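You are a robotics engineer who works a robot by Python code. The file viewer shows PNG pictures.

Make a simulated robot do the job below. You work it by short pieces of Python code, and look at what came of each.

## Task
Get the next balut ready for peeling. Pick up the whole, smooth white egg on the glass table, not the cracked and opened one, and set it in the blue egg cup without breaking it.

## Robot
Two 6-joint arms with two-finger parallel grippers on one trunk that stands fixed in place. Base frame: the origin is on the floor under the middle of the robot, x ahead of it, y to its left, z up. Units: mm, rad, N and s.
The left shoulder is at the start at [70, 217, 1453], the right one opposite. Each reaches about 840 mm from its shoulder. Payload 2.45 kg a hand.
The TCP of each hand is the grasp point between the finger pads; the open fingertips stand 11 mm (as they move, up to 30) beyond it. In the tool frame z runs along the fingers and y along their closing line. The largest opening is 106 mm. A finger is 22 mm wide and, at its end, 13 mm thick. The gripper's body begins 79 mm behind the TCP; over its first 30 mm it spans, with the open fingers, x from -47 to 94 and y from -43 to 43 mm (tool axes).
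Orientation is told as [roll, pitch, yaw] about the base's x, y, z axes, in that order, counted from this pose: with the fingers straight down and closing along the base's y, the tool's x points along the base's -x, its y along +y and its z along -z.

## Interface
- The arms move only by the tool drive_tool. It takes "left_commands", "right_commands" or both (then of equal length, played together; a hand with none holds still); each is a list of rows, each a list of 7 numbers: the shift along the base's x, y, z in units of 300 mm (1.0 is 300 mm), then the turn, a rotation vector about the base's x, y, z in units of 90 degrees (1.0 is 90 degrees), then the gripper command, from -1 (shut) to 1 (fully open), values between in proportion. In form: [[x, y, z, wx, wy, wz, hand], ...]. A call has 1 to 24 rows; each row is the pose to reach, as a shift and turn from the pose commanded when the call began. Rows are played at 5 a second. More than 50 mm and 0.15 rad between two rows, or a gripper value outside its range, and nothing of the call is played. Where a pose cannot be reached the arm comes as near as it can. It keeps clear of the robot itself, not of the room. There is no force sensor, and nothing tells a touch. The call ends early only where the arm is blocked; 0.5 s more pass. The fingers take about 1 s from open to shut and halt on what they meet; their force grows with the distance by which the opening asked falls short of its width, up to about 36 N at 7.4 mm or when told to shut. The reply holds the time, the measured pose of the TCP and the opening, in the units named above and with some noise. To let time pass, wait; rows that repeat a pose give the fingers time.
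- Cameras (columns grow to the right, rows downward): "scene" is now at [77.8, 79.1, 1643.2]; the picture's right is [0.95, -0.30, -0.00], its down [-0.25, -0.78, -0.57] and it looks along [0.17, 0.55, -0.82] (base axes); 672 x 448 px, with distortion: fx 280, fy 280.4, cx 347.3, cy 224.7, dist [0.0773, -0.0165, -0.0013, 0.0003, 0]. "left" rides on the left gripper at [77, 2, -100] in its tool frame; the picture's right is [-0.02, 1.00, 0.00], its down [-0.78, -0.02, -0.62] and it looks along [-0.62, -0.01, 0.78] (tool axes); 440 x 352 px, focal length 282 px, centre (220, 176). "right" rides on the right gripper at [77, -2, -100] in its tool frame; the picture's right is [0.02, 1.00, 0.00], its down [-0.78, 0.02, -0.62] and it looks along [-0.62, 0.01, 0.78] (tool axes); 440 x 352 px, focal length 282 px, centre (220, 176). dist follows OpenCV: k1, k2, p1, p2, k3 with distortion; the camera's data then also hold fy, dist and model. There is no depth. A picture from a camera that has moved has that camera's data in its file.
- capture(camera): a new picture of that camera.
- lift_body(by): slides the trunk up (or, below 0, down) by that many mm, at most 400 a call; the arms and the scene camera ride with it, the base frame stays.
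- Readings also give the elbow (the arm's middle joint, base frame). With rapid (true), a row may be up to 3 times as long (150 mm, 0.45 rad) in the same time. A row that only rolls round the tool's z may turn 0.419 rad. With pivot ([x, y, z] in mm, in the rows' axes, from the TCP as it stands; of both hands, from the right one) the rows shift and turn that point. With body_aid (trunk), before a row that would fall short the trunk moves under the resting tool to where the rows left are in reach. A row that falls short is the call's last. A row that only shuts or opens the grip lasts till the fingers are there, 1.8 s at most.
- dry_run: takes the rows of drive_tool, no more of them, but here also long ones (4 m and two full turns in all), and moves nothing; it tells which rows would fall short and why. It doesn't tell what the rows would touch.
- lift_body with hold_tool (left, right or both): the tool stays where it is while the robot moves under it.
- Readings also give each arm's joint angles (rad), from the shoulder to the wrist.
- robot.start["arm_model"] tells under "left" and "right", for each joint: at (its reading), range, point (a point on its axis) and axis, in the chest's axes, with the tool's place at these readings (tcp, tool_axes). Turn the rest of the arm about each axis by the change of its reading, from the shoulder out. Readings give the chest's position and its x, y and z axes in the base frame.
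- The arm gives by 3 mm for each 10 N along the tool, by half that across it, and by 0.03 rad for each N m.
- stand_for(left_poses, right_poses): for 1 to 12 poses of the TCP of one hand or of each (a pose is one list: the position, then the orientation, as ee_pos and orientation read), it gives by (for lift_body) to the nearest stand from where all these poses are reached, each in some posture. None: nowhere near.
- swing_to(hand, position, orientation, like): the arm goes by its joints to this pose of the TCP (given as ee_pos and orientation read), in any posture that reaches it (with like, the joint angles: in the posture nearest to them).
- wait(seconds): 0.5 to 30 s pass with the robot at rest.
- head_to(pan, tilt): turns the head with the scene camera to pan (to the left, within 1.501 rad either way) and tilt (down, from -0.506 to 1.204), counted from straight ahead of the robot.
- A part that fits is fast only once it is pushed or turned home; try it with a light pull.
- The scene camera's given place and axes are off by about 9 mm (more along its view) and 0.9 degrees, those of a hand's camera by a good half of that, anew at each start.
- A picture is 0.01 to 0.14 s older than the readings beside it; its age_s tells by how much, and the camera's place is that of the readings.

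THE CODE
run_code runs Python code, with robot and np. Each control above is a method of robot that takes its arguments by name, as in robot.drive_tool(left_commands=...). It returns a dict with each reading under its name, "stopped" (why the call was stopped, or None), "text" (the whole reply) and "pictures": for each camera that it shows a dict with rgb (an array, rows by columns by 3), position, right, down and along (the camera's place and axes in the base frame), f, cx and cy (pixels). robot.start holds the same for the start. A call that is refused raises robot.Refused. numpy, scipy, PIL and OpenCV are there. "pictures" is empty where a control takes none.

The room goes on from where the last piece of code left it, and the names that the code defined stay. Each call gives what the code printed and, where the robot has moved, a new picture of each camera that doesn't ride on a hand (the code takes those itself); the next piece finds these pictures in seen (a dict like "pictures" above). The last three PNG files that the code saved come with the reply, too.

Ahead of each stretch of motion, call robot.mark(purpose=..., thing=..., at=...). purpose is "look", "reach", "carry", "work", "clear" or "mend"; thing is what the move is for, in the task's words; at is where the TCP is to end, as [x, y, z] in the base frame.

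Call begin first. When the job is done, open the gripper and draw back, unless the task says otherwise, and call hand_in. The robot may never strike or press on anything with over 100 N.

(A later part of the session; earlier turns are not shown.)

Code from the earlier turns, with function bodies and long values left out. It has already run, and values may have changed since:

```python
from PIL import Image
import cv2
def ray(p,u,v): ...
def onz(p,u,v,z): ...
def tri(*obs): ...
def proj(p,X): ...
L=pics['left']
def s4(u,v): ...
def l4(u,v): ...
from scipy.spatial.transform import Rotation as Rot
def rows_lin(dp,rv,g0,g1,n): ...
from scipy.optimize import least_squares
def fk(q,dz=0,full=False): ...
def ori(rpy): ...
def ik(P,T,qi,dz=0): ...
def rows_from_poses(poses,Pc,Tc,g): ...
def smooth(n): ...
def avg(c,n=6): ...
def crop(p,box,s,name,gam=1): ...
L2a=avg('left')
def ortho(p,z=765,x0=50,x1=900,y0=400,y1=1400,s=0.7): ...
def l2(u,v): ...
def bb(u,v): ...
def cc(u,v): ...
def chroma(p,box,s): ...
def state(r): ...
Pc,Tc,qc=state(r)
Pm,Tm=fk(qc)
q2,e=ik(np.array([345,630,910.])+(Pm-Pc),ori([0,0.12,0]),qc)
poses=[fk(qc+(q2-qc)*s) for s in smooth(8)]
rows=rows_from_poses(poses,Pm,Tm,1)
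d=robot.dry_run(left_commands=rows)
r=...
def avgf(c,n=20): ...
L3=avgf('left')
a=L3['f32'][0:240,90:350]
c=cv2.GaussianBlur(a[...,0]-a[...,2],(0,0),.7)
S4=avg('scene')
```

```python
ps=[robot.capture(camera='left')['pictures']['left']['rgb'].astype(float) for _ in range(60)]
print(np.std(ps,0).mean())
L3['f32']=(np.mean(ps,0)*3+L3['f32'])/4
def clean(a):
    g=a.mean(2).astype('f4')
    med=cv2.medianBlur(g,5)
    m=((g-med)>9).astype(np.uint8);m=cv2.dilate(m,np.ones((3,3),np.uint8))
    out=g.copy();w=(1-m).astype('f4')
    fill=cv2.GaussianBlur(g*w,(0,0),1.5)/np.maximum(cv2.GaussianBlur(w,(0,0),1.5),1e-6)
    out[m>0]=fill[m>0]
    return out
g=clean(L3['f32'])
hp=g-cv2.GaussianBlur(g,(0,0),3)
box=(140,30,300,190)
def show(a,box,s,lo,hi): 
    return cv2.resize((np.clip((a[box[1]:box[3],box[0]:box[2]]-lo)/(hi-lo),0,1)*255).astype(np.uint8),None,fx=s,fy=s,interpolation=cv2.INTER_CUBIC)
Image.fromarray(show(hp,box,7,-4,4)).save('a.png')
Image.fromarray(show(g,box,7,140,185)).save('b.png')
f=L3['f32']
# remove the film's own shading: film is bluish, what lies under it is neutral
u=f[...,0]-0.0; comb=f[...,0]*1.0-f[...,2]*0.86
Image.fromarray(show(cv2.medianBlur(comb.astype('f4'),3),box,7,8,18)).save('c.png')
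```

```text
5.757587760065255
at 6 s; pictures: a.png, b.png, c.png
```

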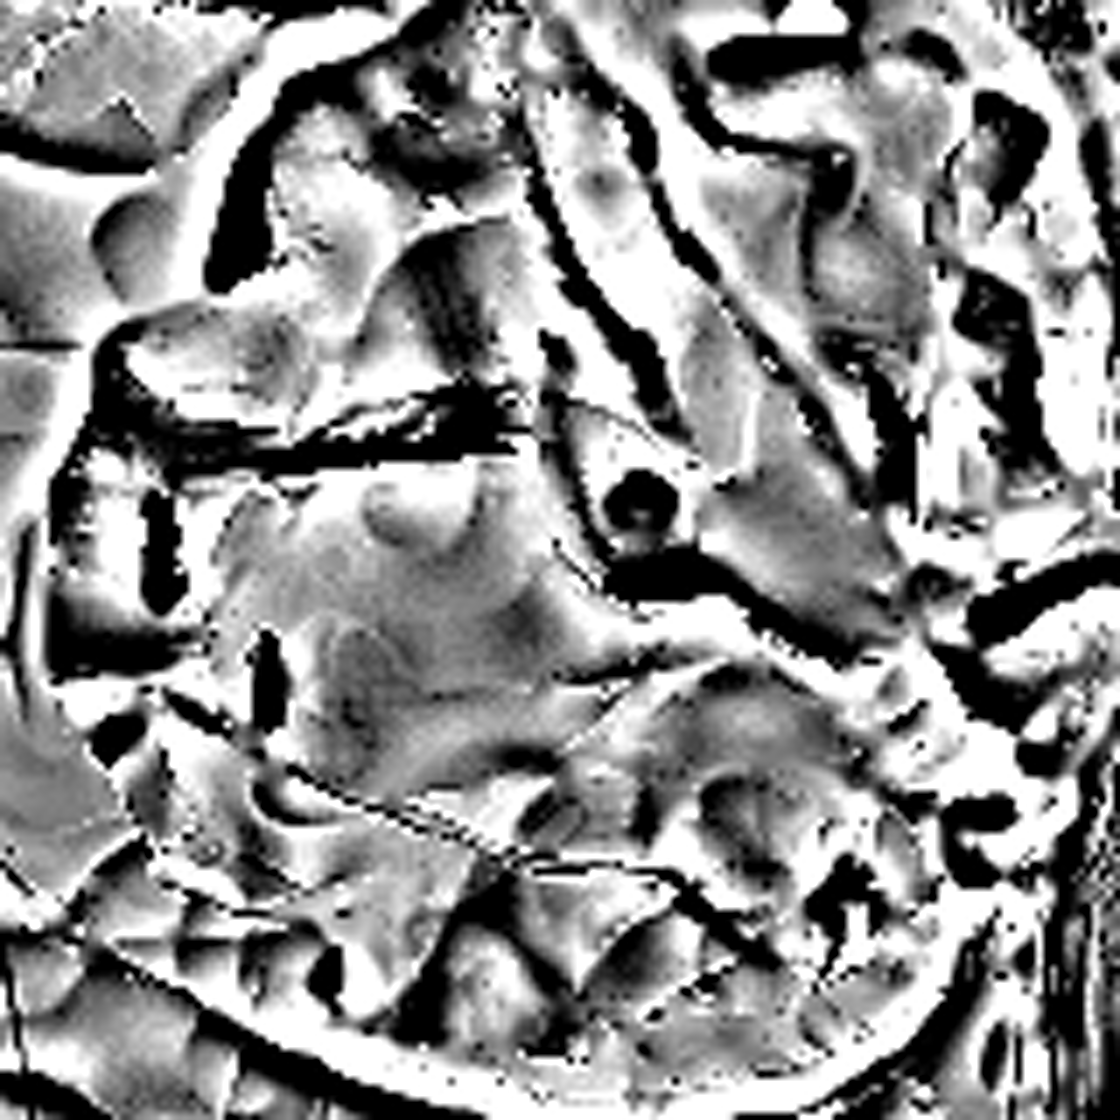

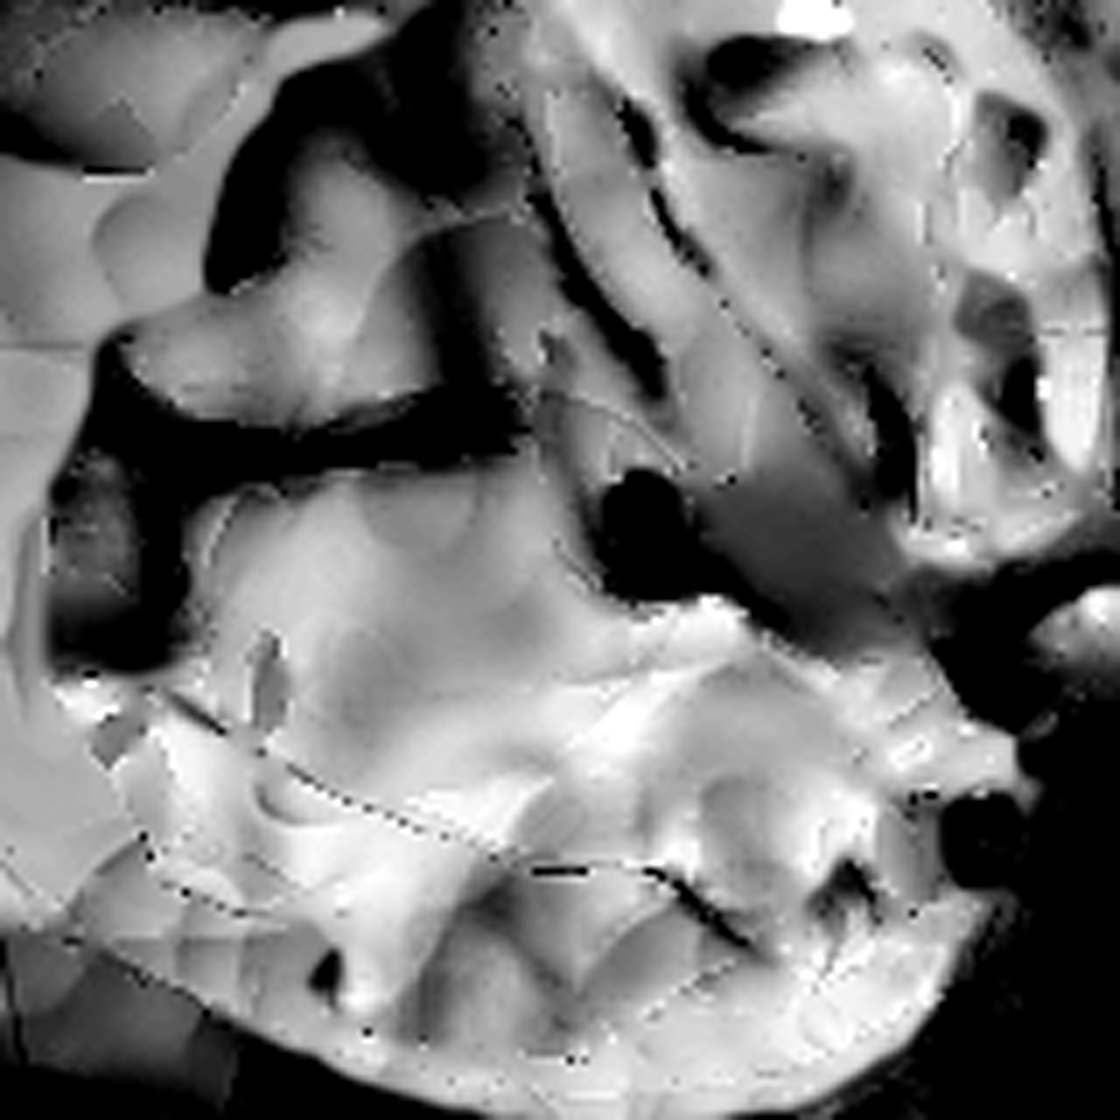

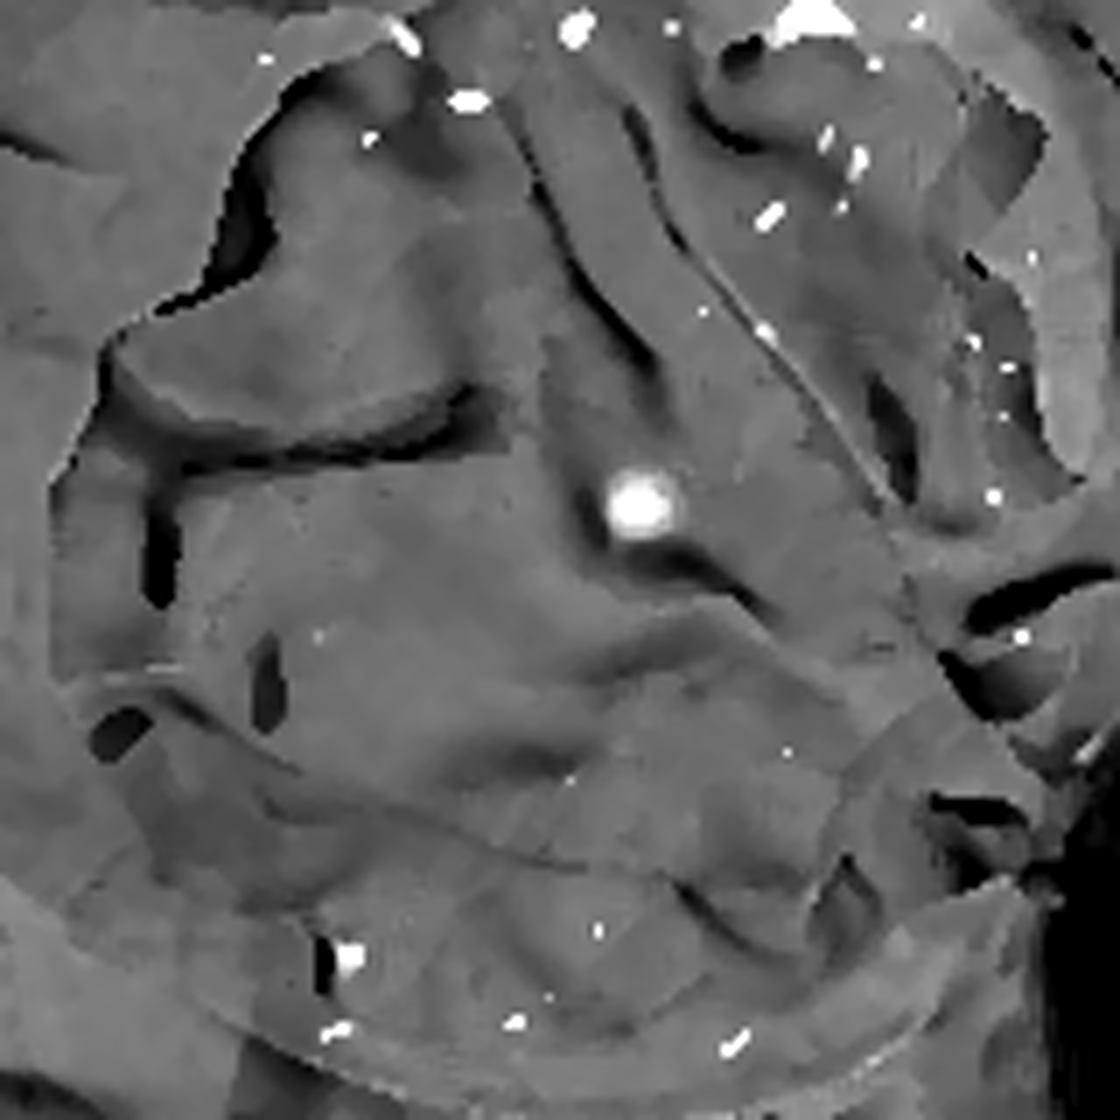

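```python
def enh(a,box,s,sig=6,amp=9):
    g=a.astype('f4').mean(2)
    bg=cv2.GaussianBlur(cv2.medianBlur(g,5),(0,0),sig)
    return show(g-bg,box,s,-amp,amp)
box=(155,65,265,165)
Image.fromarray(enh(L3['f32'],box,11,2.5,7)).save('a.png')
Image.fromarray(show(L3['f32'].mean(2),box,11,125,185)).save('b.png')
c2=proj(L2a,[362,615,775]).astype(int);c1=proj(L,[362,615,775]).astype(int);print(c1,c2)
Image.fromarray(np.hstack([enh(L2a['rgb'],(c2[0]-32,c2[1]-32,c2[0]+32,c2[1]+32),10,3,10),enh(L['rgb'],(c1[0]-32,c1[1]-32,c1[0]+32,c1[1]+32),10,3,12)])).save('c.png')
```

```text
[118 104] [192 220]
at 6 s; pictures: a.png, b.png, c.png
```

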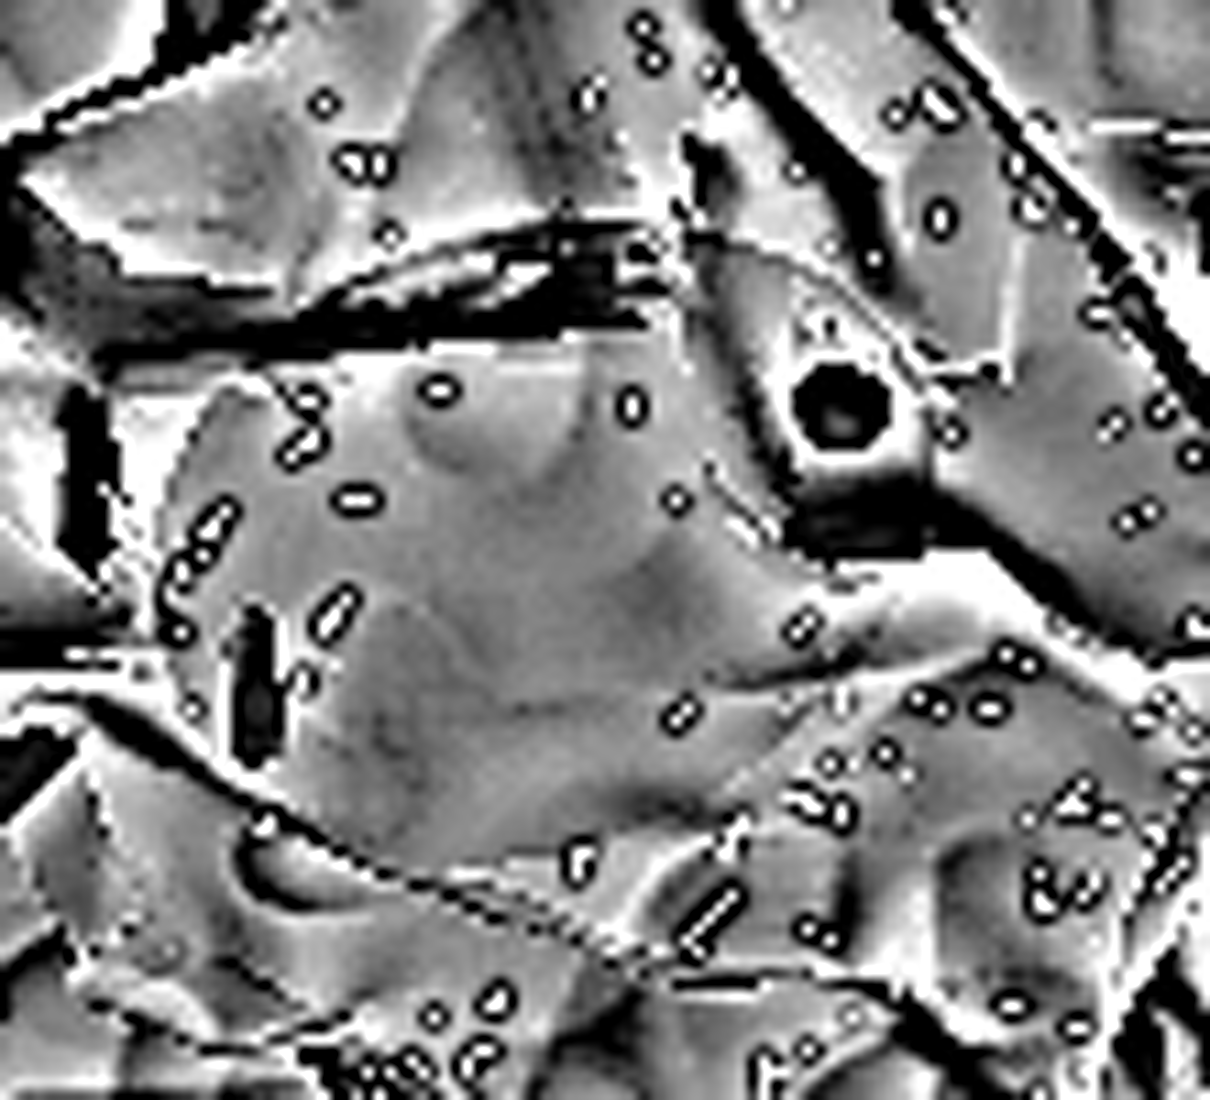

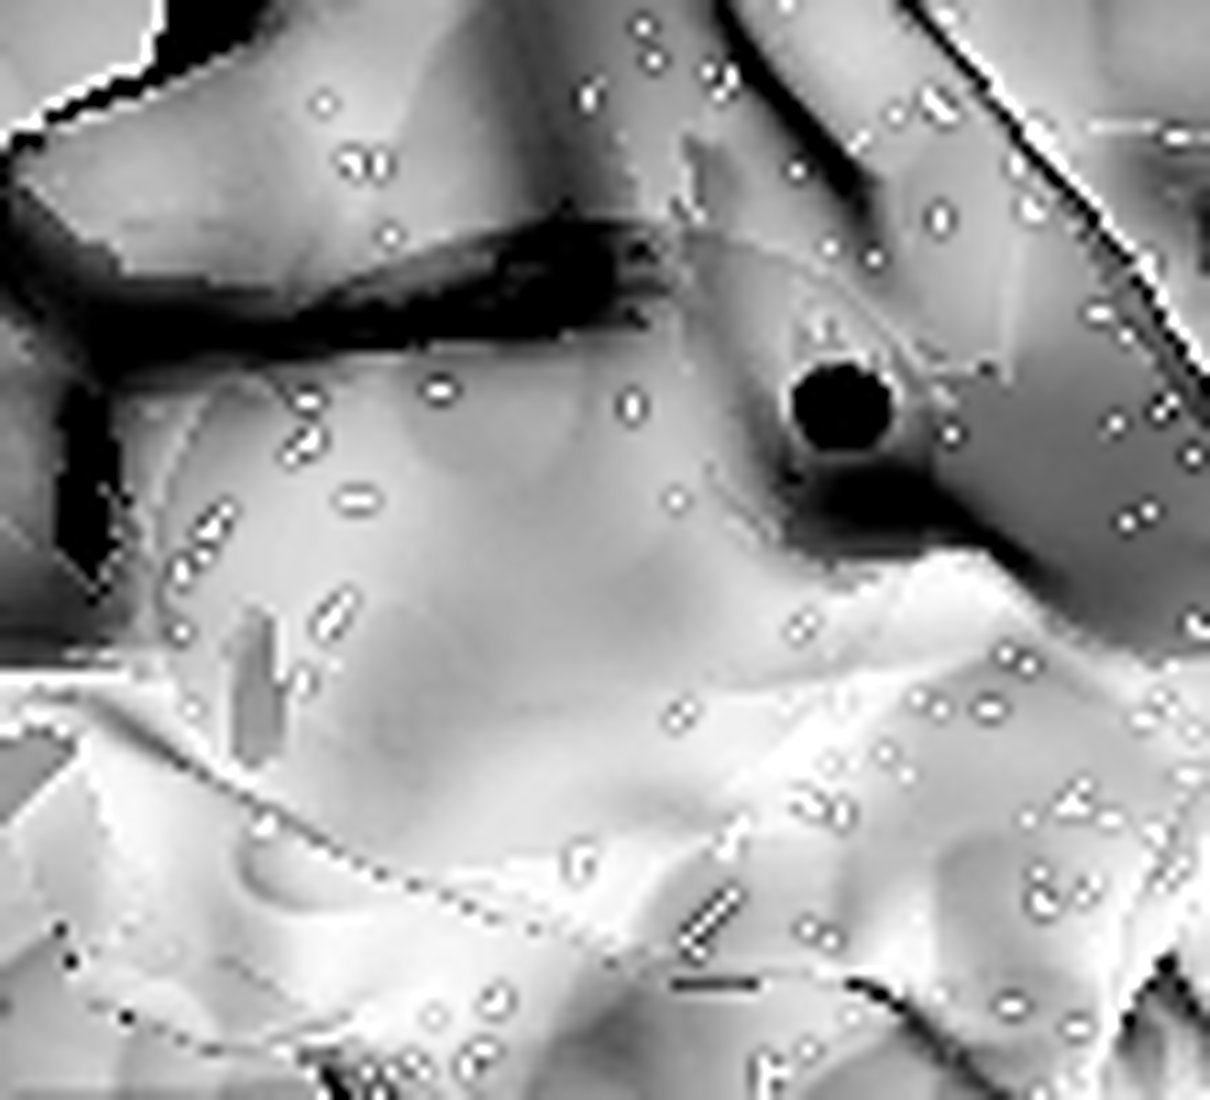

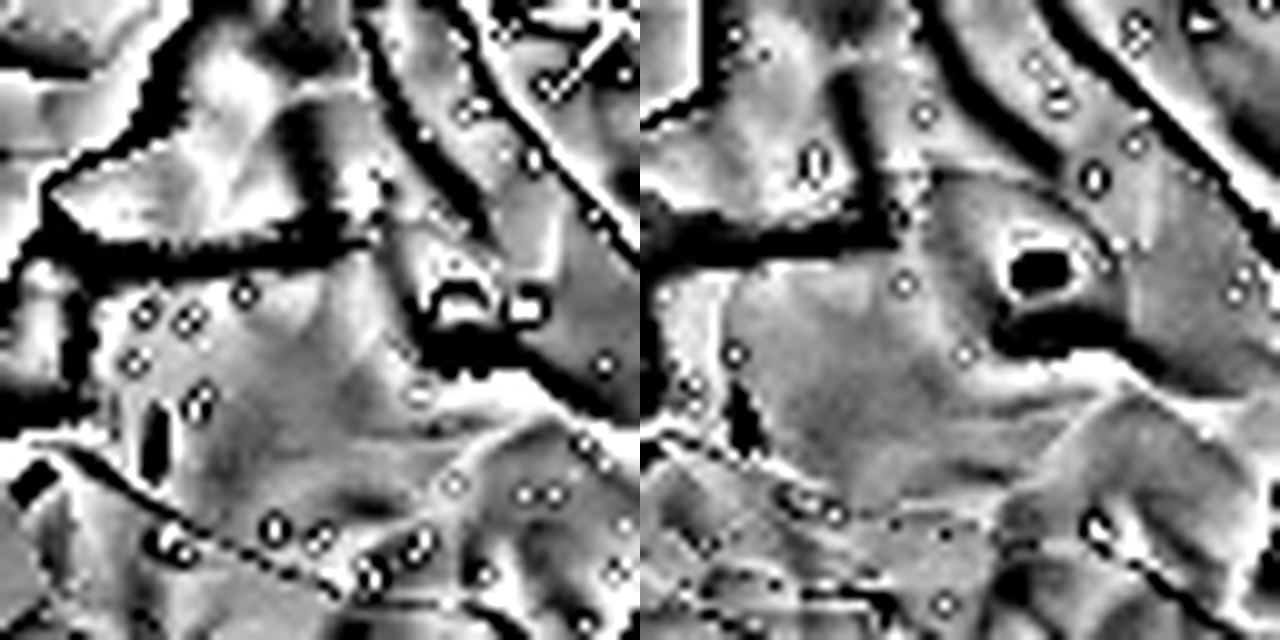

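```python
def warp(p,z,x0=150,x1=850,y0=400,y1=1000,s=1.5):
    xs=np.arange(x0,x1,1/s);ys=np.arange(y0,y1,1/s)
    Y,X=np.meshgrid(ys,xs);D=np.stack([X,Y,np.full_like(X,z)],-1)-p['position']
    w=D@p['along'];u=(p['cx']+p['f']*(D@p['right'])/w).astype('f4');v=(p['cy']+p['f']*(D@p['down'])/w).astype('f4')
    return cv2.remap(cv2.cvtColor(p['rgb'],cv2.COLOR_RGB2GRAY),u,v,cv2.INTER_CUBIC),u,v
sift=cv2.SIFT_create(contrastThreshold=0.015)
def feats(p,z=780):
    im,u,v=warp(p,z);k,d=sift.detectAndCompute(im,None)
    pt=np.array([x.pt for x in k],'f4')
    uv=np.c_[cv2.remap(u,pt[:,:1],pt[:,1:],cv2.INTER_LINEAR),cv2.remap(v,pt[:,:1],pt[:,1:],cv2.INTER_LINEAR)]
    return pt,uv,d
views={'L':L,'L2':L2a,'L3':L3}
F={k:feats(p) for k,p in views.items()}
def match(a,b):
    m=cv2.BFMatcher().knnMatch(F[a][2],F[b][2],k=2);out=[]
    for x,y in m:
        if x.distance<.75*y.distance and np.linalg.norm(F[a][0][x.queryIdx]-F[b][0][x.trainIdx])<60:
            ua,ub=F[a][1][x.queryIdx],F[b][1][x.trainIdx]
            X,e=tri((views[a],*ua),(views[b],*ub))
            if max(e)<7 and 700<X[2]<900: out.append((a,ua,b,ub,X,e[0]))
    return out
M=match('L','L2')+match('L','L3')+match('L2','L3')
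from collections import Counter
print(Counter((m[0],m[2]) for m in M))
for m in M[::4]: print(m[0],m[1].round(),m[2],m[3].round(),m[4],m[5])
```

```text
Counter({('L', 'L2'): 118, ('L2', 'L3'): 65, ('L', 'L3'): 35})
L [46. 31.] L2 [169. 143.] [241.3 601.5 873.1] 2.0
L [127. 187.] L2 [176. 324.] [552.4 576.1 746.2] 1.5
L [123. 130.] L2 [195. 253.] [407.9 615.1 779.2] 3.1
L [143. 178.] L2 [207. 313.] [495.7 633.4 795.7] 2.9
L [156. 189.] L2 [219. 326.] [522.7 650.5 792.6] 1.2
L [156. 161.] L2 [226. 291.] [464.  661.9 790.3] 3.8
L [162. 107.] L2 [237. 228.] [374.8 681.9 766.5] 2.9
L [169. 103.] L2 [243. 224.] [370.6 691.2 758.5] 2.5
L [183. 109.] L2 [262. 231.] [374.  717.5 781.5] 4.6
L [195.   5.] L2 [283. 134.] [231.9 747.  791.7] 2.3
L [209. 157.] L2 [285. 286.] [463.  753.1 781.3] 3.0
L [214. 183.] L2 [291. 320.] [513.  760.5 791.8] 2.5
L [213.  37.] L2 [294. 161.] [271.9 767.  773.6] 2.9
L [227. 120.] L2 [308. 240.] [387.6 784.8 788.7] 2.4
L [231. 173.] L2 [309. 307.] [499.4 791.2 780. ] 2.7
L [236.  73.] L2 [320. 191.] [312.6 796.7 800.1] 3.0
L [239. 161.] L2 [318. 292.] [476.6 806.3 775.4] 2.7
L [243.  78.] L2 [326. 195.] [320.  806.8 796.1] 2.3
L [248.  87.] L2 [328. 205.] [337.2 814.9 785. ] 2.4
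L [249.  78.] L2 [331. 196.] [321.4 815.8 791.8] 2.6
L [248. 158.] L2 [328. 281.] [455.5 817.8 790.4] 1.6
L [251. 117.] L2 [332. 237.] [386.4 822.6 782.9] 2.5
L [256. 107.] L2 [336. 228.] [373.9 830.7 775.8] 2.7
L [262. 116.] L2 [344. 236.] [384.6 839.3 786. ] 2.6
L [268. 146.] L2 [351. 272.] [444.2 854.3 778.2] 2.5
L [277. 143.] L2 [360. 269.] [440.1 869.2 775.7] 2.5
L [280. 149.] L2 [364. 275.] [451.6 876.4 775.7] 2.1
L [292. 168.] L2 [384. 299.] [479.  896.3 795.3] 2.7
L [298. 158.] L2 [389. 284.] [457.1 904.3 794.5] 2.1
L [305. 163.] L2 [399. 291.] [467.2 917.3 796. ] 2.3
L [15. 81.] L3 [39. 60.] [310.4 504.4 813.8] 2.9
L [88. 96.] L3 [164.  98.] [341.  584.  797.2] 2.7
L [120. 176.] L3 [192. 237.] [476.9 599.6 809.5] 0.3
L [108.  94.] L3 [205.  90.] [333.8 617.7 808.7] 1.6
L [134. 174.] L3 [236. 239.] [442.  640.4 849.4] 0.2
L [140. 112.] L3 [257. 126.] [362.  657.  807.8] 1.4
L [203. 192.] L3 [331. 263.] [509.7 739.4 815.5] 0.1
L [227.  64.] L3 [408.  38.] [309.6 784.8 757.8] 1.1
L [271. 252.] L3 [395. 346.] [720.5 881.9 787.4] 0.5
L2 [152. 258.] L3 [141. 164.] [440.6 534.8 727. ] 0.5
L2 [161. 320.] L3 [165. 249.] [513.  563.5 790.9] 1.3
L2 [166. 324.] L3 [169. 254.] [518.8 569.1 793.2] 0.3
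L2 [167. 236.] L3 [164. 135.] [397.  568.4 742.1] 1.0
L2 [177. 184.] L3 [179.  29.] [291.8 609.1 860.4] 1.0
L2 [188. 262.] L3 [200. 174.] [430.9 605.8 767.6] 1.3
L2 [198. 295.] L3 [206. 223.] [471.5 616.7 795.2] 4.8
L2 [206. 207.] L3 [231.  81.] [330.2 637.6 810.4] 1.9
L2 [212. 255.] L3 [238. 163.] [412.1 643.7 781.2] 2.0
L2 [221. 327.] L3 [248. 258.] [519.8 655.1 799.1] 1.4
L2 [228. 239.] L3 [265. 136.] [389.5 669.  773.8] 2.6
L2 [239. 197.] L3 [289.  65.] [325.3 685.2 774.3] 0.8
L2 [247. 227.] L3 [301. 118.] [369.1 697.7 782.3] 2.1
L2 [292. 323.] L3 [345. 251.] [518.9 763.3 792.3] 1.9
L2 [314. 343.] L3 [371. 273.] [549.  796.7 797.4] 1.6
L2 [322. 254.] L3 [417. 164.] [411.  806.9 790.7] 1.5
at 6 s; pictures: none, as the robot has not moved
```

```python
Pc,Tc,qc=state(r)
Cn=np.c_[L3['right'],L3['down'],L3['along']]
print('cam in tool',Tc.T@(L3['position']-Pc),(Tc.T@Cn).T.round(3))
for tp in [(11,-53,11),(-11,-53,11),(11,53,11),(-11,53,11),(0,0,0)]:
    print(tp,proj(L3,Pc+Tc@np.array(tp,float)).round(1))
im=np.hstack([cv2.resize(L3['rgb'][125:245,40:130],None,fx=7,fy=7,interpolation=cv2.INTER_CUBIC),cv2.resize(L3['rgb'][125:245,330:420],None,fx=7,fy=7,interpolation=cv2.INTER_CUBIC)])
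Image.fromarray(((im/255.)**.6*255).astype(np.uint8)).save('a.png')
def adj(p,x):
    C=np.c_[p['right'],p['down'],p['along']];C2=C@Rot.from_rotvec(x[:3]).as_matrix()
    q=dict(p);q['right'],q['down'],q['along']=C2.T;q['position']=p['position']+C@x[3:6];return q
def epi(x,MM):
    V={k:adj(p,x) for k,p in views.items()};out=[]
    for a,ua,b,ub,X,_ in MM:
        o1,d1=ray(V[a],*ua);o2,d2=ray(V[b],*ub);n=np.cross(d1,d2);n/=np.linalg.norm(n)
        out.append((o2-o1)@n/np.linalg.norm(X-o1)*282)
    return np.array(out)
def fitx(extra=None):
    f=lambda x: np.r_[epi(x,M)/1.5,x[:3]/0.006,x[3:6]/3.5,(extra(x) if extra else [])]
    s=least_squares(f,np.zeros(6),loss='soft_l1',x_scale=[.01]*3+[5]*3);return s.x
x=fitx();print(x.round(4))
for xx in (np.zeros(6),x):
    e=epi(xx,M)
    for pr in [('L','L2'),('L','L3'),('L2','L3')]:
        k=[i for i,m in enumerate(M) if (m[0],m[2])==pr];print(pr,np.median(e[k]).round(2),np.median(abs(e[k]-np.median(e[k]))).round(2))
```

```text
cam in tool [ 75.98812124   3.71561147 -98.42489351] [[-0.024  1.     0.002]
 [-0.78  -0.018 -0.625]
 [-0.625 -0.016  0.781]]
(11, -53, 11) [ 98. 139.]
(-11, -53, 11) [111. 177.]
(11, 53, 11) [334.6 134.3]
(-11, 53, 11) [324.4 173.2]
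(0, 0, 0) [216.  171.2]
[-3.90000e-03  9.10000e-03  8.00000e-04  2.94900e-01  2.07030e+00
  1.04337e+01]
('L', 'L2') 3.02 0.33
('L', 'L3') 1.03 0.8
('L2', 'L3') -1.66 0.72
('L', 'L2') 0.11 0.27
('L', 'L3') -0.07 0.37
('L2', 'L3') 0.02 0.36
at 6 s; pictures: a.png
```

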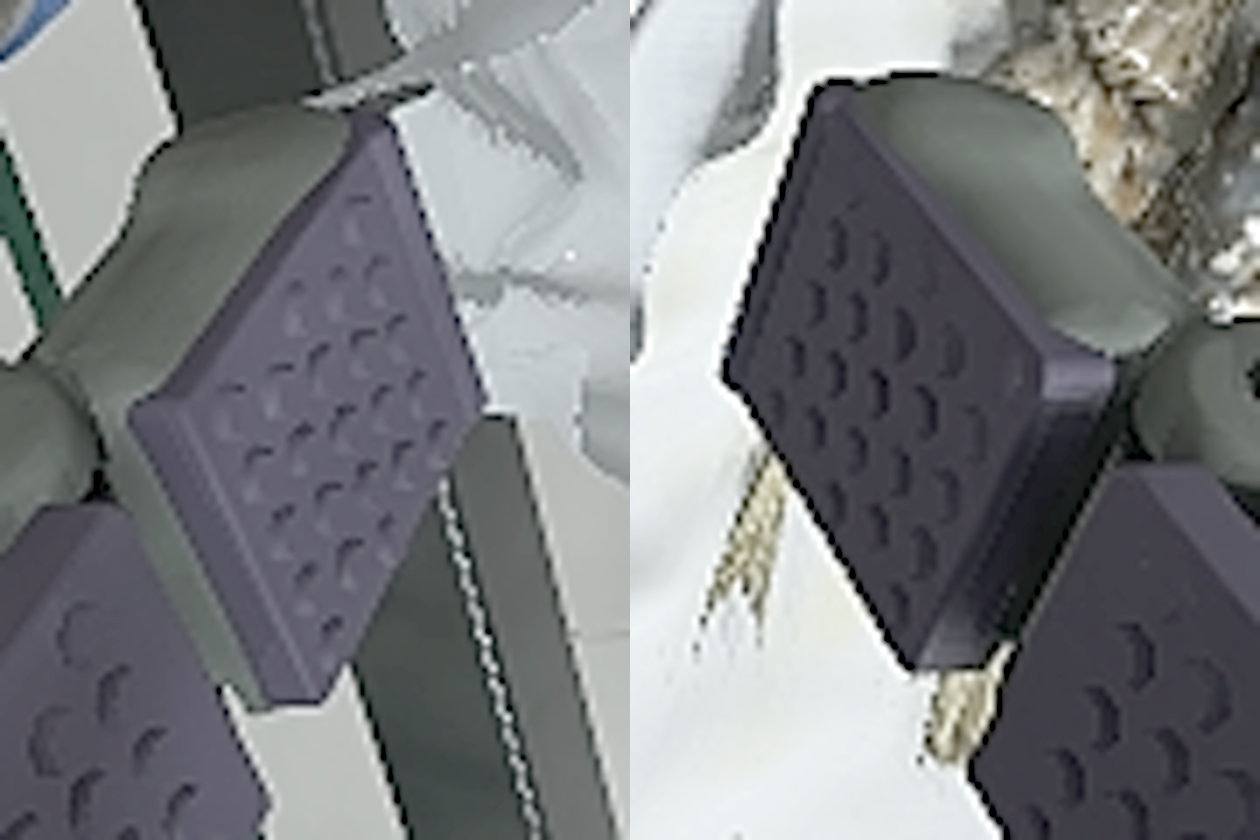

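```python
rs=[robot.capture(camera='left') for _ in range(30)]
print(rs[0].keys())
if 'left_ee_pos' in rs[0]:
    Pa=np.mean([z['left_ee_pos'] for z in rs],0);Ta=ori(np.mean([z['left_orientation'] for z in rs],0))
    print(Pa,np.std([z['left_ee_pos'] for z in rs],0),np.mean([z['left_orientation'] for z in rs],0))
else: Pa,Ta=Pc,Tc
ct=np.mean([ori(z['left_orientation']).T@(z['pictures']['left']['position']-np.array(z['left_ee_pos'])) for z in rs],0) if 'left_ee_pos' in rs[0] else None
print(ct,(Ta.T@Cn).T.round(4))
pads=[((11,-53,11),(95.2,141.6)),((-11,-53,11),(109.1,182.4)),((11,53,11),(356.4,136.6)),((-11,53,11),(342.9,178.5))]
def extra(x):
    p=adj(L3,x);return np.concatenate([(proj(p,Pa+Ta@np.array(t,float))-uv)/np.array([1.,2.]) for t,uv in pads])
xc=fitx(extra);print(xc.round(4),extra(xc).round(1))
e=epi(xc,M)
for pr in [('L','L2'),('L','L3'),('L2','L3')]:
    k=[i for i,m in enumerate(M) if (m[0],m[2])==pr];print(pr,np.median(e[k]).round(2))
A1,A2,A3=adj(L,xc),adj(L2a,xc),adj(L3,xc)
print('spot',tri((A1,315/2.5-.5,248/2.5-.5),(A2,*bb(670,478)[1:]),(A3,694/3-.5,306/3-.5)))
print('board',tri((A1,*l4(527,484)[1:]),(A2,*l2(846,1000)[1:])))
print('floor x',tri((A2,409/3-.5,612/3-.5),(A3,362/3,238/3)))
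im=np.hstack([cv2.resize(L3['rgb'][50:150,0:90],None,fx=9,fy=9,interpolation=cv2.INTER_CUBIC),cv2.resize(L['rgb'][70:130,0:50],None,fx=15,fy=15,interpolation=cv2.INTER_CUBIC)])
Image.fromarray(((im/255.)**.7*255).astype(np.uint8)).save('a.png')
```

```text
dict_keys(['stopped', 'text', 'taken', 'pictures'])
None [[-0.0239  0.9997  0.0015]
 [-0.7805 -0.0176 -0.625 ]
 [-0.6247 -0.016   0.7807]]
[-4.7000e-03  8.3000e-03  3.0000e-04 -5.1037e+00 -2.9062e+00  1.1253e+01] [ 0.5 -0.3  0.8 -0.1 -0.7 -0.2 -0.9 -0.2]
('L', 'L2') 0.03
('L', 'L3') -0.28
('L2', 'L3') -0.01
spot (array([352.1, 633.9, 784. ]), [np.float64(0.1), np.float64(0.3), np.float64(0.3)])
board (array([547. , 748.6, 772.5]), [np.float64(2.4), np.float64(2.4)])
floor x (array([459.2, 350.3, 201.9]), [np.float64(1.0), np.float64(1.0)])
at 6 s; pictures: a.png
```

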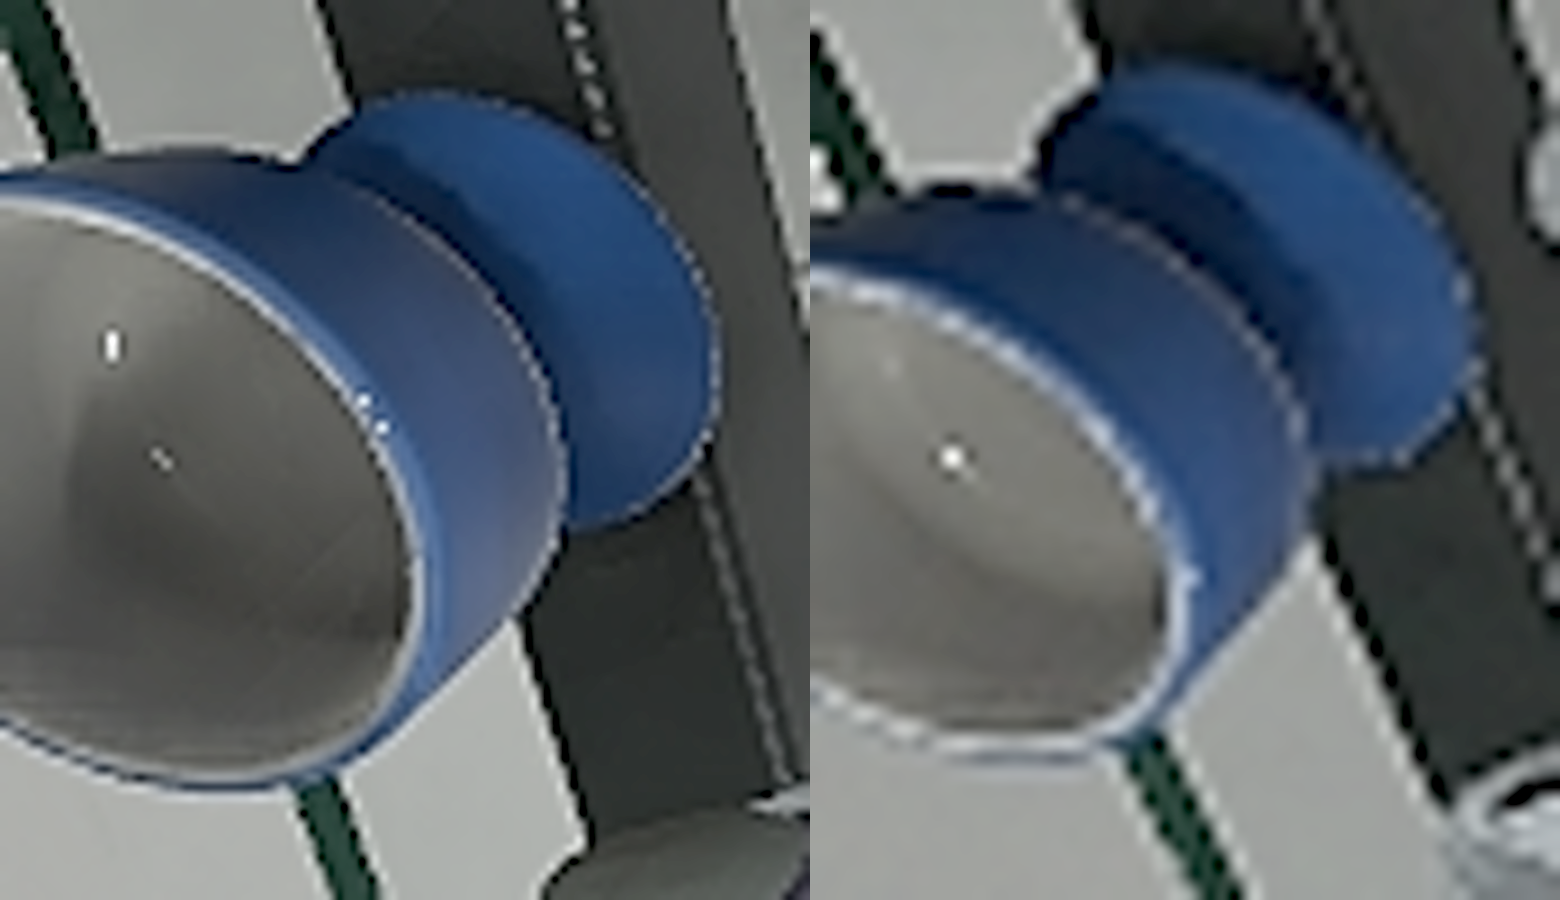

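```python
# tool pose implied by the camera's data (nominal mount)
Ct=np.array([[-0.0225,0.9997,0.0],[-0.7835,-0.0176,-0.6212],[-0.621,-0.014,0.7836]]).T
U,_,Vt=np.linalg.svd(Ct);Ct=U@Vt
Ta=Cn@Ct.T;Pa=L3['position']-Ta@np.array([77,2.2,-100.]);print(Pa,Pc)
xc=fitx(extra);print(xc.round(4),extra(xc).round(1))
A1,A2,A3=adj(L,xc),adj(L2a,xc),adj(L3,xc)
def pts(l,s,o,dx=0): return [((u-dx)/s+o[0]-.5,v/s+o[1]-.5) for u,v in l]
rim=[(A3,pts([(0,195),(100,212),(200,255),(300,330),(375,430),(415,530),(424,600),(410,675),(375,730),(320,765),(230,782),(130,770),(50,742),(0,715)],9,(0,50))),
(A1,pts([(810,270),(900,288),(1000,340),(1100,430),(1160,520),(1180,600),(1170,680),(1130,725),(1050,748),(950,738),(860,710)],15,(0,70),810)),
(A2,pts([(335,832),(370,865),(385,905),(375,950),(345,980),(300,990),(255,978),(228,950)],5,(30,40)))]
foot=[(A3,pts([(310,155),(360,112),(430,93),(520,105),(600,148),(670,220),(712,300),(720,370),(705,445),(660,500),(600,527)],9,(0,50))),
(A1,pts([(1040,170),(1100,90),(1180,62),(1280,90),(1380,165),(1450,260),(1478,340),(1455,410),(1400,458),(1340,465)],15,(0,70),810)),
(A2,pts([(355,795),(390,786),(425,800),(450,835),(453,865),(440,895),(418,912)],5,(30,40)))]
def fitcirc(obs,x0):
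    f=lambda x: np.array([np.linalg.norm(onz(p,u,v,x[2])[:2]-x[:2])-x[3] for p,l in obs for u,v in l])
    s=least_squares(f,x0);return s.x.round(1),np.std(s.fun).round(2)
print('rim',fitcirc(rim,[335,470,800,23]));print('foot',fitcirc(foot,[335,470,745,20]))
egg=[(A3,pts([(155,600),(165,500),(200,420),(300,310),(400,258),(500,228),(600,220),(700,232),(800,268),(870,325),(920,395),(170,660)],11,(155,65))),
(A1,pts([(725,320),(730,280),(900,175),(960,172),(1040,185),(1100,235),(1128,300)],10,(86,72),640))]
spot=tri((A1,315/2.5-.5,248/2.5-.5),(A2,*bb(670,478)[1:]),(A3,694/3-.5,306/3-.5))[0];print(spot)
def Q(x):
    ax=np.array([np.cos(x[5])*np.cos(x[6]),np.sin(x[5])*np.cos(x[6]),np.sin(x[6])])
    return np.eye(3)/x[4]+np.outer(ax,ax)*(1/x[3]-1/x[4])
def eres(x,obs,zt):
    W=Q(x);out=[]
    for p,l in obs:
        for u,v in l:
            o,d=ray(p,u,v);o=W@(o-x[:3]);d=W@d;d/=np.linalg.norm(d)
            out.append((np.linalg.norm(o-d*(o@d))-1)*x[4])
    out.append((np.linalg.norm(W@(spot-x[:3]))-1)*x[4])
    out.append(x[6]/0.3)
    if zt: out.append((x[2]-x[4]-zt)/1.)
    return np.array(out)
for zt in (None,745,750):
    s=least_squares(eres,[362,615,772,31,24,1.9,0],args=(egg,zt));print(zt,s.x.round(2),np.std(s.fun).round(2))
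```

```text
[346.50837785 629.26270421 907.4046628 ] [345.2 628.  908.8]
[-5.20000e-03  9.10000e-03  1.40000e-03 -3.88860e+00 -2.47160e+00
  1.15886e+01] [ 1.9 -0.1  1.8 -0.2 -2.8 -0.1 -2.6 -0.4]
rim (array([346.3, 478.7, 808.5,  23.6]), np.float64(0.55))
foot (array([346.1, 480.3, 749.7,  20.8]), np.float64(0.73))
[352.9 635.4 783.4]
None [ 3.6468e+02  6.1318e+02  7.7365e+02  3.0360e+01  2.1660e+01  1.7700e+00
 -9.0000e-02] 0.24
745 [3.6785e+02 6.1252e+02 7.6974e+02 3.2060e+01 2.3890e+01 1.8500e+00
 1.8000e-01] 0.57
750 [ 3.6559e+02  6.1301e+02  7.7254e+02  3.0720e+01  2.2310e+01  1.7900e+00
 -1.0000e-02] 0.28
at 6 s; pictures: none, as the robot has not moved
```

```python
cup=np.array([346.2,479.3]);zr=808.5
sil=[(A3,pts([(0,178),(100,155),(200,148),(300,168),(400,210),(480,280),(540,370),(567,470),(560,550),(520,615),(440,685),(370,745)],9,(0,50))),
(A1,pts([(860,205),(950,185),(1050,192),(1150,240),(1240,320),(1300,420),(1312,490),(1290,570),(1220,650)],15,(0,70),810))]
zs=np.linspace(760,zr,98)
env=np.full(len(zs),99.)
for p,l in sil:
    for u,v in l:
        env=np.minimum(env,[np.linalg.norm(onz(p,u,v,z)[:2]-cup) for z in zs])
print([(round(z),round(e,1)) for z,e in zip(zs[::6],env[::6])])
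# which end is the pointed one
def eggpts(x,n=60):
    ax=np.array([np.cos(x[5])*np.cos(x[6]),np.sin(x[5])*np.cos(x[6]),np.sin(x[6])]);t=np.linspace(-1,1,n*4)
    return ax,t*x[3],x[4]*np.sqrt(1-t*t)*(1-x[7]*t)
def sd(x,o,d):
    ax,s,rr=eggpts(x);tt=(x[:3]-o)@d+np.linspace(-20,20,81);Pp=o+tt[:,None]*d-x[:3]
    return sdp(Pp,ax,s,rr,x).min()
def sdp(Pp,ax,s,rr,x):
    a=Pp@ax;b=np.linalg.norm(Pp-a[:,None]*ax,axis=1);t=a/x[3]
    return (np.sqrt(t*t+(b/(x[4]*(1-x[7]*t)))**2)-1)*x[4]
def eres2(x,obs):
    ax,s,rr=eggpts(x)
    return np.r_[[sd(x,*ray(p,u,v)) for p,l in obs for u,v in l],sdp((spot-x[:3])[None],ax,s,rr,x),x[6]/.3,(x[2]-x[4]-750),x[7]/.5]
s=least_squares(eres2,[365.5,613,772.5,30.7,22.3,1.79,0,0],args=(egg,),diff_step=None,x_scale=[1,1,1,1,1,.05,.05,.05]);print(s.x.round(2).tolist(),np.std(s.fun))
J=s.jac;print(np.sqrt(np.diag(np.linalg.inv(J.T@J))).round(2)*0.4)
E=np.array([365.5,613,772.4]);ey=1.79
def toolR(yaw,lean): # lean>0: camera side goes on top
    return Rot.from_euler('z',yaw).as_matrix()@ori([0,lean,0])
def best_ik(P,T,dz,seeds):
    b=[]
    for s_ in seeds:
        q,e=ik(P,T,s_,dz)
        if e<.5: b.append(q)
    return b
for dz in (-100,-150,-200):
  for yaw in (ey,ey-np.pi):
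    for lean in (-.5,0,.4,.78):
        sd_=qc.copy();sd_[6]+=yaw
        q,e=ik(E,toolR(yaw,lean),sd_,dz);q_,e_=ik(E+[0,0,100],toolR(yaw,lean),q,dz)
        print(dz,round(yaw,2),lean,q.round(2),round(e),'| up',q_.round(2),round(e_))
```

```text
[(760, np.float64(3.9)), (763, np.float64(5.8)), (766, np.float64(8.0)), (769, np.float64(10.3)), (772, np.float64(12.6)), (775, np.float64(15.0)), (778, np.float64(17.3)), (781, np.float64(19.7)), (784, np.float64(21.6)), (787, np.float64(22.3)), (790, np.float64(22.7)), (793, np.float64(23.3)), (796, np.float64(23.4)), (799, np.float64(23.5)), (802, np.float64(23.7)), (805, np.float64(24.1)), (808, np.float64(24.4))]
[366.3, 613.42, 773.57, 30.64, 23.5, 1.91, -0.09, 0.1] 0.2359521675151863
[0.664 0.372 0.916 0.248 0.976 0.064 0.08  0.044]
-100 1.79 -0.5 [ 0.12  0.61  0.    0.91  0.12 -1.13  1.63] 0 | up [-0.07  0.84  0.    1.35  0.36 -1.4   1.72] 0
-100 1.79 0 [ 0.31  0.74  0.    0.55  0.8  -1.11  1.09] 0 | up [-0.03  1.    0.    1.1   1.07 -1.29  1.38] 0
-100 1.79 0.4 [ 0.48  0.79  0.    0.19  1.13 -1.24  0.71] 40 | up [ 0.46  0.91  0.    0.38  1.16 -1.48  0.83] 0
-100 1.79 0.78 [ 0.4   0.83  0.    0.19  1.42 -1.44  0.62] 95 | up [ 0.52  0.93  0.    0.19  1.37 -1.64  0.67] 52
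-100 -1.35 -0.5 [ 0.46  0.81  0.    0.19  1.21 -1.29 -2.46] 54 | up [ 0.6   0.9   0.    0.19  1.13 -1.51 -2.43] 12
-100 -1.35 0 [ 0.31  0.74  0.    0.55  0.8  -1.11 -2.05] 0 | up [-0.03  1.    0.    1.1   1.07 -1.29 -1.76] 0
-100 -1.35 0.4 [ 0.12  0.65  0.    0.9   0.27 -1.12 -1.59] 0 | up [-0.08  0.89  0.    1.33  0.52 -1.37 -1.45] 0
-100 -1.35 0.78 [ 0.18  0.48  0.    0.83 -0.34 -1.14 -1.31] 0 | up [-0.02  0.66  0.    1.33 -0.1  -1.47 -1.37] 0
-150 1.79 -0.5 [ 0.01  0.71  0.    1.17  0.23 -1.29  1.67] 0 | up [-0.14  1.    0.    1.5   0.51 -1.48  1.79] 0
-150 1.79 0 [ 0.1   0.86  0.    0.89  0.93 -1.24  1.26] 0 | up [-0.16  1.18  0.    1.25  1.25 -1.29  1.48] 0
-150 1.79 0.4 [ 0.55  0.84  0.    0.19  1.09 -1.35  0.72] 17 | up [ 0.2   1.04  0.    0.75  1.41 -1.54  1.03] 0
-150 1.79 0.78 [ 0.45  0.88  0.    0.19  1.4  -1.54  0.65] 72 | up [ 0.59  0.97  0.    0.19  1.33 -1.74  0.7 ] 34
-150 -1.35 -0.5 [ 0.52  0.86  0.    0.19  1.18 -1.4  -2.45] 31 | up [ 0.41  0.99  0.    0.49  1.31 -1.62 -2.26] 0
-150 -1.35 0 [ 0.1   0.86  0.    0.89  0.93 -1.24 -1.88] 0 | up [-0.17  1.18  0.    1.25  1.25 -1.29 -1.66] 0
-150 -1.35 0.4 [ 0.01  0.76  0.    1.15  0.38 -1.27 -1.52] 0 | up [-0.17  1.07  0.    1.47  0.68 -1.42 -1.37] 0
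-150 -1.35 0.78 [ 0.05  0.56  0.    1.12 -0.21 -1.32 -1.36] 0 | up [-0.08  0.78  0.    1.5   0.02 -1.59 -1.36] 0
-200 1.79 -0.5 [-0.07  0.84  0.    1.35  0.36 -1.4   1.72] 0 | up [-0.23  1.21  0.    1.61  0.72 -1.5   1.9 ] 0
-200 1.79 0 [-0.03  1.    0.    1.1   1.07 -1.29  1.38] 0 | up [-0.5   1.57  0.    1.35  1.69 -1.08  1.54] 1
-200 1.79 0.4 [ 0.46  0.91  0.    0.38  1.16 -1.48  0.83] 0 | up [ 0.04  1.19  0.    0.92  1.61 -1.54  1.14] 0
-200 1.79 0.78 [ 0.52  0.93  0.    0.19  1.37 -1.64  0.67] 52 | up [ 0.68  1.02  0.    0.19  1.28 -1.84  0.74] 19
-200 -1.35 -0.5 [ 0.6   0.9   0.    0.19  1.13 -1.51 -2.43] 12 | up [ 0.2   1.12  0.    0.75  1.54 -1.65 -2.1 ] 0
-200 -1.35 0 [-0.03  1.    0.    1.1   1.07 -1.29 -1.76] 0 | up [-0.5   1.57  0.    1.35  1.69 -1.08 -1.6 ] 1
-200 -1.35 0.4 [-0.08  0.89  0.    1.33  0.52 -1.37 -1.45] 0 | up [-0.3   1.32  0.    1.58  0.92 -1.39 -1.25] 0
-200 -1.35 0.78 [-0.02  0.66  0.    1.33 -0.1  -1.47 -1.37] 0 | up [-0.12  0.93  0.    1.63  0.17 -1.69 -1.32] 0
at 6 s; pictures: none, as the robot has not moved
```

```python
from scipy.spatial.transform import Slerp
ey=1.82;e_=np.array([np.cos(ey),np.sin(ey),0])
Tg=toolR(ey-np.pi,0);Pg=np.array([365.8,613.2,786])+3*e_
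def place_pose(yaw,z=822,lean=np.pi/2):
    T=toolR(yaw,lean);return np.r_[cup,z]-T[:,2]*14,T
for dz in (-90,-110,-130,-160):
    sd_=qc.copy();sd_[6]-=1.35
    q,e=ik(Pg,Tg,sd_,dz);qu,eu=ik(Pg+[0,0,90],Tg,q,dz);print(dz,'pick',q.round(2),round(e),qu.round(2),round(eu))
    for yaw in (-1.35,-1.7,-2.0,-2.3):
        Pp,Tp=place_pose(yaw);sl=Slerp([0,1],Rot.from_matrix([Tg,Tp]));qq=qu.copy();mx=0;mj=0
        for t in np.linspace(0,1,13)[1:]:
            q2_,e=ik((Pg+[0,0,90])*(1-t)+(Pp+[0,0,50])*t,sl(t).as_matrix(),qq,dz);mx=max(mx,e);mj=max(mj,abs(q2_-qq).max());qq=q2_
        q3,e=ik(Pp-[0,0,5],Tp,qq,dz)
        print('   ',yaw,qq.round(2),round(mx),round(mj,2),q3.round(2),round(e),[p.round().tolist() for p in fk(q3,dz,True)[2][3:6:2]])
```

```text
-90 pick [ 0.3   0.75  0.    0.55  0.81 -1.12 -2.02] 0 [-0.01  0.98  0.    1.06  1.05 -1.29 -1.76] 0
    -1.35 [ 0.15  0.07  0.    0.84 -1.4  -1.71 -0.99] 0 0.25 [ 0.44  0.06  0.    0.19 -1.38 -1.62 -0.63] 11 [[224.0, 234.0, 1106.0], [390.0, 253.0, 829.0]]
    -1.7 [-0.15  0.07  0.    1.17 -1.57 -1.43 -1.02] 0 0.26 [ 0.03  0.06  0.    0.75 -1.62 -1.44 -0.77] 0 [[110.0, 235.0, 1066.0], [316.0, 250.0, 817.0]]
    -2.0 [-0.35  0.13  0.    1.33 -1.69 -1.19 -0.93] 0 0.26 [-0.19  0.1   0.    0.97 -1.8  -1.22 -0.72] 0 [[44.0, 248.0, 1066.0], [250.0, 269.0, 817.0]]
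    -2.3 [-0.5   0.24  0.    1.4  -1.85 -0.99 -0.73] 0 0.29 [-0.34  0.19  0.    1.05 -2.02 -1.04 -0.52] 0 [[2.0, 272.0, 1076.0], [192.0, 307.0, 817.0]]
-110 pick [ 0.2   0.8   0.    0.72  0.86 -1.18 -1.94] 0 [-0.06  1.05  0.    1.13  1.11 -1.3  -1.71] 0
    -1.35 [ 0.09  0.07  0.    0.99 -1.4  -1.72 -1.08] 0 0.26 [ 0.35  0.06  0.    0.4  -1.38 -1.66 -0.75] 0 [[199.0, 235.0, 1073.0], [397.0, 254.0, 817.0]]
    -1.7 [-0.19  0.08  0.    1.29 -1.55 -1.43 -1.09] 0 0.27 [-0.05  0.07  0.    0.93 -1.6  -1.43 -0.88] 0 [[86.0, 236.0, 1044.0], [316.0, 250.0, 817.0]]
    -2.0 [-0.39  0.14  0.    1.44 -1.66 -1.18 -1.  ] 0 0.27 [-0.26  0.11  0.    1.12 -1.76 -1.2  -0.8 ] 0 [[24.0, 250.0, 1049.0], [250.0, 269.0, 817.0]]
    -2.3 [-0.55  0.26  0.    1.5  -1.79 -0.98 -0.8 ] 0 0.29 [-0.4   0.21  0.    1.19 -1.96 -1.01 -0.6 ] 0 [[-17.0, 277.0, 1063.0], [192.0, 307.0, 817.0]]
-130 pick [ 0.13  0.84  0.    0.84  0.91 -1.22 -1.88] 0 [-0.11  1.12  0.    1.19  1.18 -1.3  -1.67] 0
    -1.35 [ 0.04  0.08  0.    1.12 -1.41 -1.74 -1.16] 0 0.27 [ 0.21  0.07  0.    0.7  -1.39 -1.69 -0.91] 0 [[160.0, 236.0, 1038.0], [397.0, 254.0, 817.0]]
    -1.7 [-0.23  0.09  0.    1.39 -1.54 -1.44 -1.16] 0 0.28 [-0.11  0.07  0.    1.08 -1.58 -1.43 -0.96] 0 [[68.0, 237.0, 1024.0], [316.0, 250.0, 817.0]]
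    -2.0 [-0.43  0.16  0.    1.54 -1.62 -1.18 -1.07] 0 0.28 [-0.31  0.12  0.    1.24 -1.72 -1.19 -0.88] 0 [[8.0, 253.0, 1032.0], [250.0, 269.0, 817.0]]
    -2.3 [-0.59  0.29  0.    1.6  -1.73 -0.98 -0.87] 0 0.28 [-0.46  0.22  0.    1.31 -1.9  -0.99 -0.68] 0 [[-32.0, 282.0, 1049.0], [192.0, 307.0, 817.0]]
-160 pick [ 0.04  0.92  0.    0.98  0.99 -1.27 -1.8 ] 0 [-0.2   1.24  0.    1.27  1.32 -1.28 -1.62] 0
    -1.35 [-0.01  0.09  0.    1.28 -1.42 -1.76 -1.27] 0 0.29 [ 0.1   0.07  0.    0.96 -1.4  -1.72 -1.06] 0 [[130.0, 238.0, 1000.0], [397.0, 254.0, 817.0]]
    -1.7 [-0.27  0.1   0.    1.53 -1.51 -1.44 -1.26] 0 0.3 [-0.18  0.08  0.    1.26 -1.56 -1.43 -1.07] 0 [[46.0, 240.0, 995.0], [316.0, 250.0, 817.0]]
    -2.0 [-0.48  0.18  0.    1.67 -1.56 -1.19 -1.16] 118 1.61 [-0.38  0.14  0.    1.41 -1.67 -1.18 -0.98] 0 [[-12.0, 258.0, 1008.0], [250.0, 269.0, 817.0]]
    -2.3 [-0.66  0.34  0.    1.73 -1.63 -1.   -0.96] 13 0.33 [-0.54  0.26  0.    1.48 -1.81 -0.98 -0.78] 0 [[-51.0, 292.0, 1030.0], [192.0, 307.0, 817.0]]
at 6 s; pictures: none, as the robot has not moved
```

```python
robot.mark(purpose='reach',thing='whole white egg',at=[365,616,850])
r=robot.lift_body(by=-115,hold_tool='left');print(r['text'])
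Pc,Tc,qc=state(r)
def gcmd(w): return 2*w/106-1
def path(P0,T0,P1,T1,n):
    sl=Slerp([0,1],Rot.from_matrix([T0,T1]));return [(P0+(P1-P0)*s,sl(min(s,1)).as_matrix()) for s in smooth(n)]
Ph=np.r_[Pg[:2],850.]
poses=path(Pc,Tc,Ph,Tg,14)
gs=[gcmd(w) for w in [106,106,106,102,98,94,90,86,82,78,74,70,70,70]]
rows=rows_from_poses(poses,Pc,Tc,gs)
d=robot.dry_run(left_commands=rows);print(d['text'])
if 'every row is in reach' in d['text']:
    r=robot.drive_tool(left_commands=rows);print(r['text'])
    L4=avgf('left',40)
    crop(L4,(0,0,440,352),3,'l.png')
```

```text
clock: 8.7
left_ee_pos: [344.7, 628.9, 909.5]
left_orientation: [-0.004, 0.128, 0.004]
left_grip_width: 106.1
left_joint angles: [-0.072, 1.141, 0.0, 1.164, 1.155, -1.457, -0.367]
left_elbow: [93.7, 486.8, 1212.5]
right_ee_pos: [531.6, -215.2, 911.6]
right_orientation: [-0.001, 0.002, 0.0]
right_grip_width: 105.8
right_joint angles: [0.389, 0.0, 0.0, 1.449, -0.002, -1.838, 0.0]
right_elbow: [212.6, -219.0, 1074.1]
trunk travel left (down, up): [-810.0, 130.0]
chest position: [3.1, 2.5, 1337.1]
chest axes: [[1.0, 0.0, -0.0025], [0.0, 1.0, -0.0016], [0.0025, 0.0016, 1.0]]
head pan, tilt: [0.449, 1.15]
every row is in reach
clock: 12.0
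left_ee_pos: [365.3, 616.4, 849.9]
left_orientation: [0.002, -0.002, -1.321]
left_grip_width: 70.3
left_joint angles: [-0.03, 0.993, 0.0, 1.082, 1.063, -1.279, -1.745]
left_elbow: [93.3, 463.8, 1172.1]
right_ee_pos: [531.7, -215.1, 911.2]
right_orientation: [-0.001, 0.002, 0.0]
right_grip_width: 105.8
right_joint angles: [0.389, 0.0, 0.0, 1.449, -0.002, -1.838, 0.0]
right_elbow: [212.6, -219.0, 1074.1]
left joints allow a turn about the tool's z of: [1.222, -4.712]
trunk travel left (down, up): [-810.0, 130.0]
chest position: [3.2, 2.3, 1337.2]
chest axes: [[1.0, 0.0, -0.0026], [0.0, 1.0, -0.0015], [0.0026, 0.0015, 1.0]]
head pan, tilt: [0.449, 1.15]
at 12 s; pictures: scene, l.png
```

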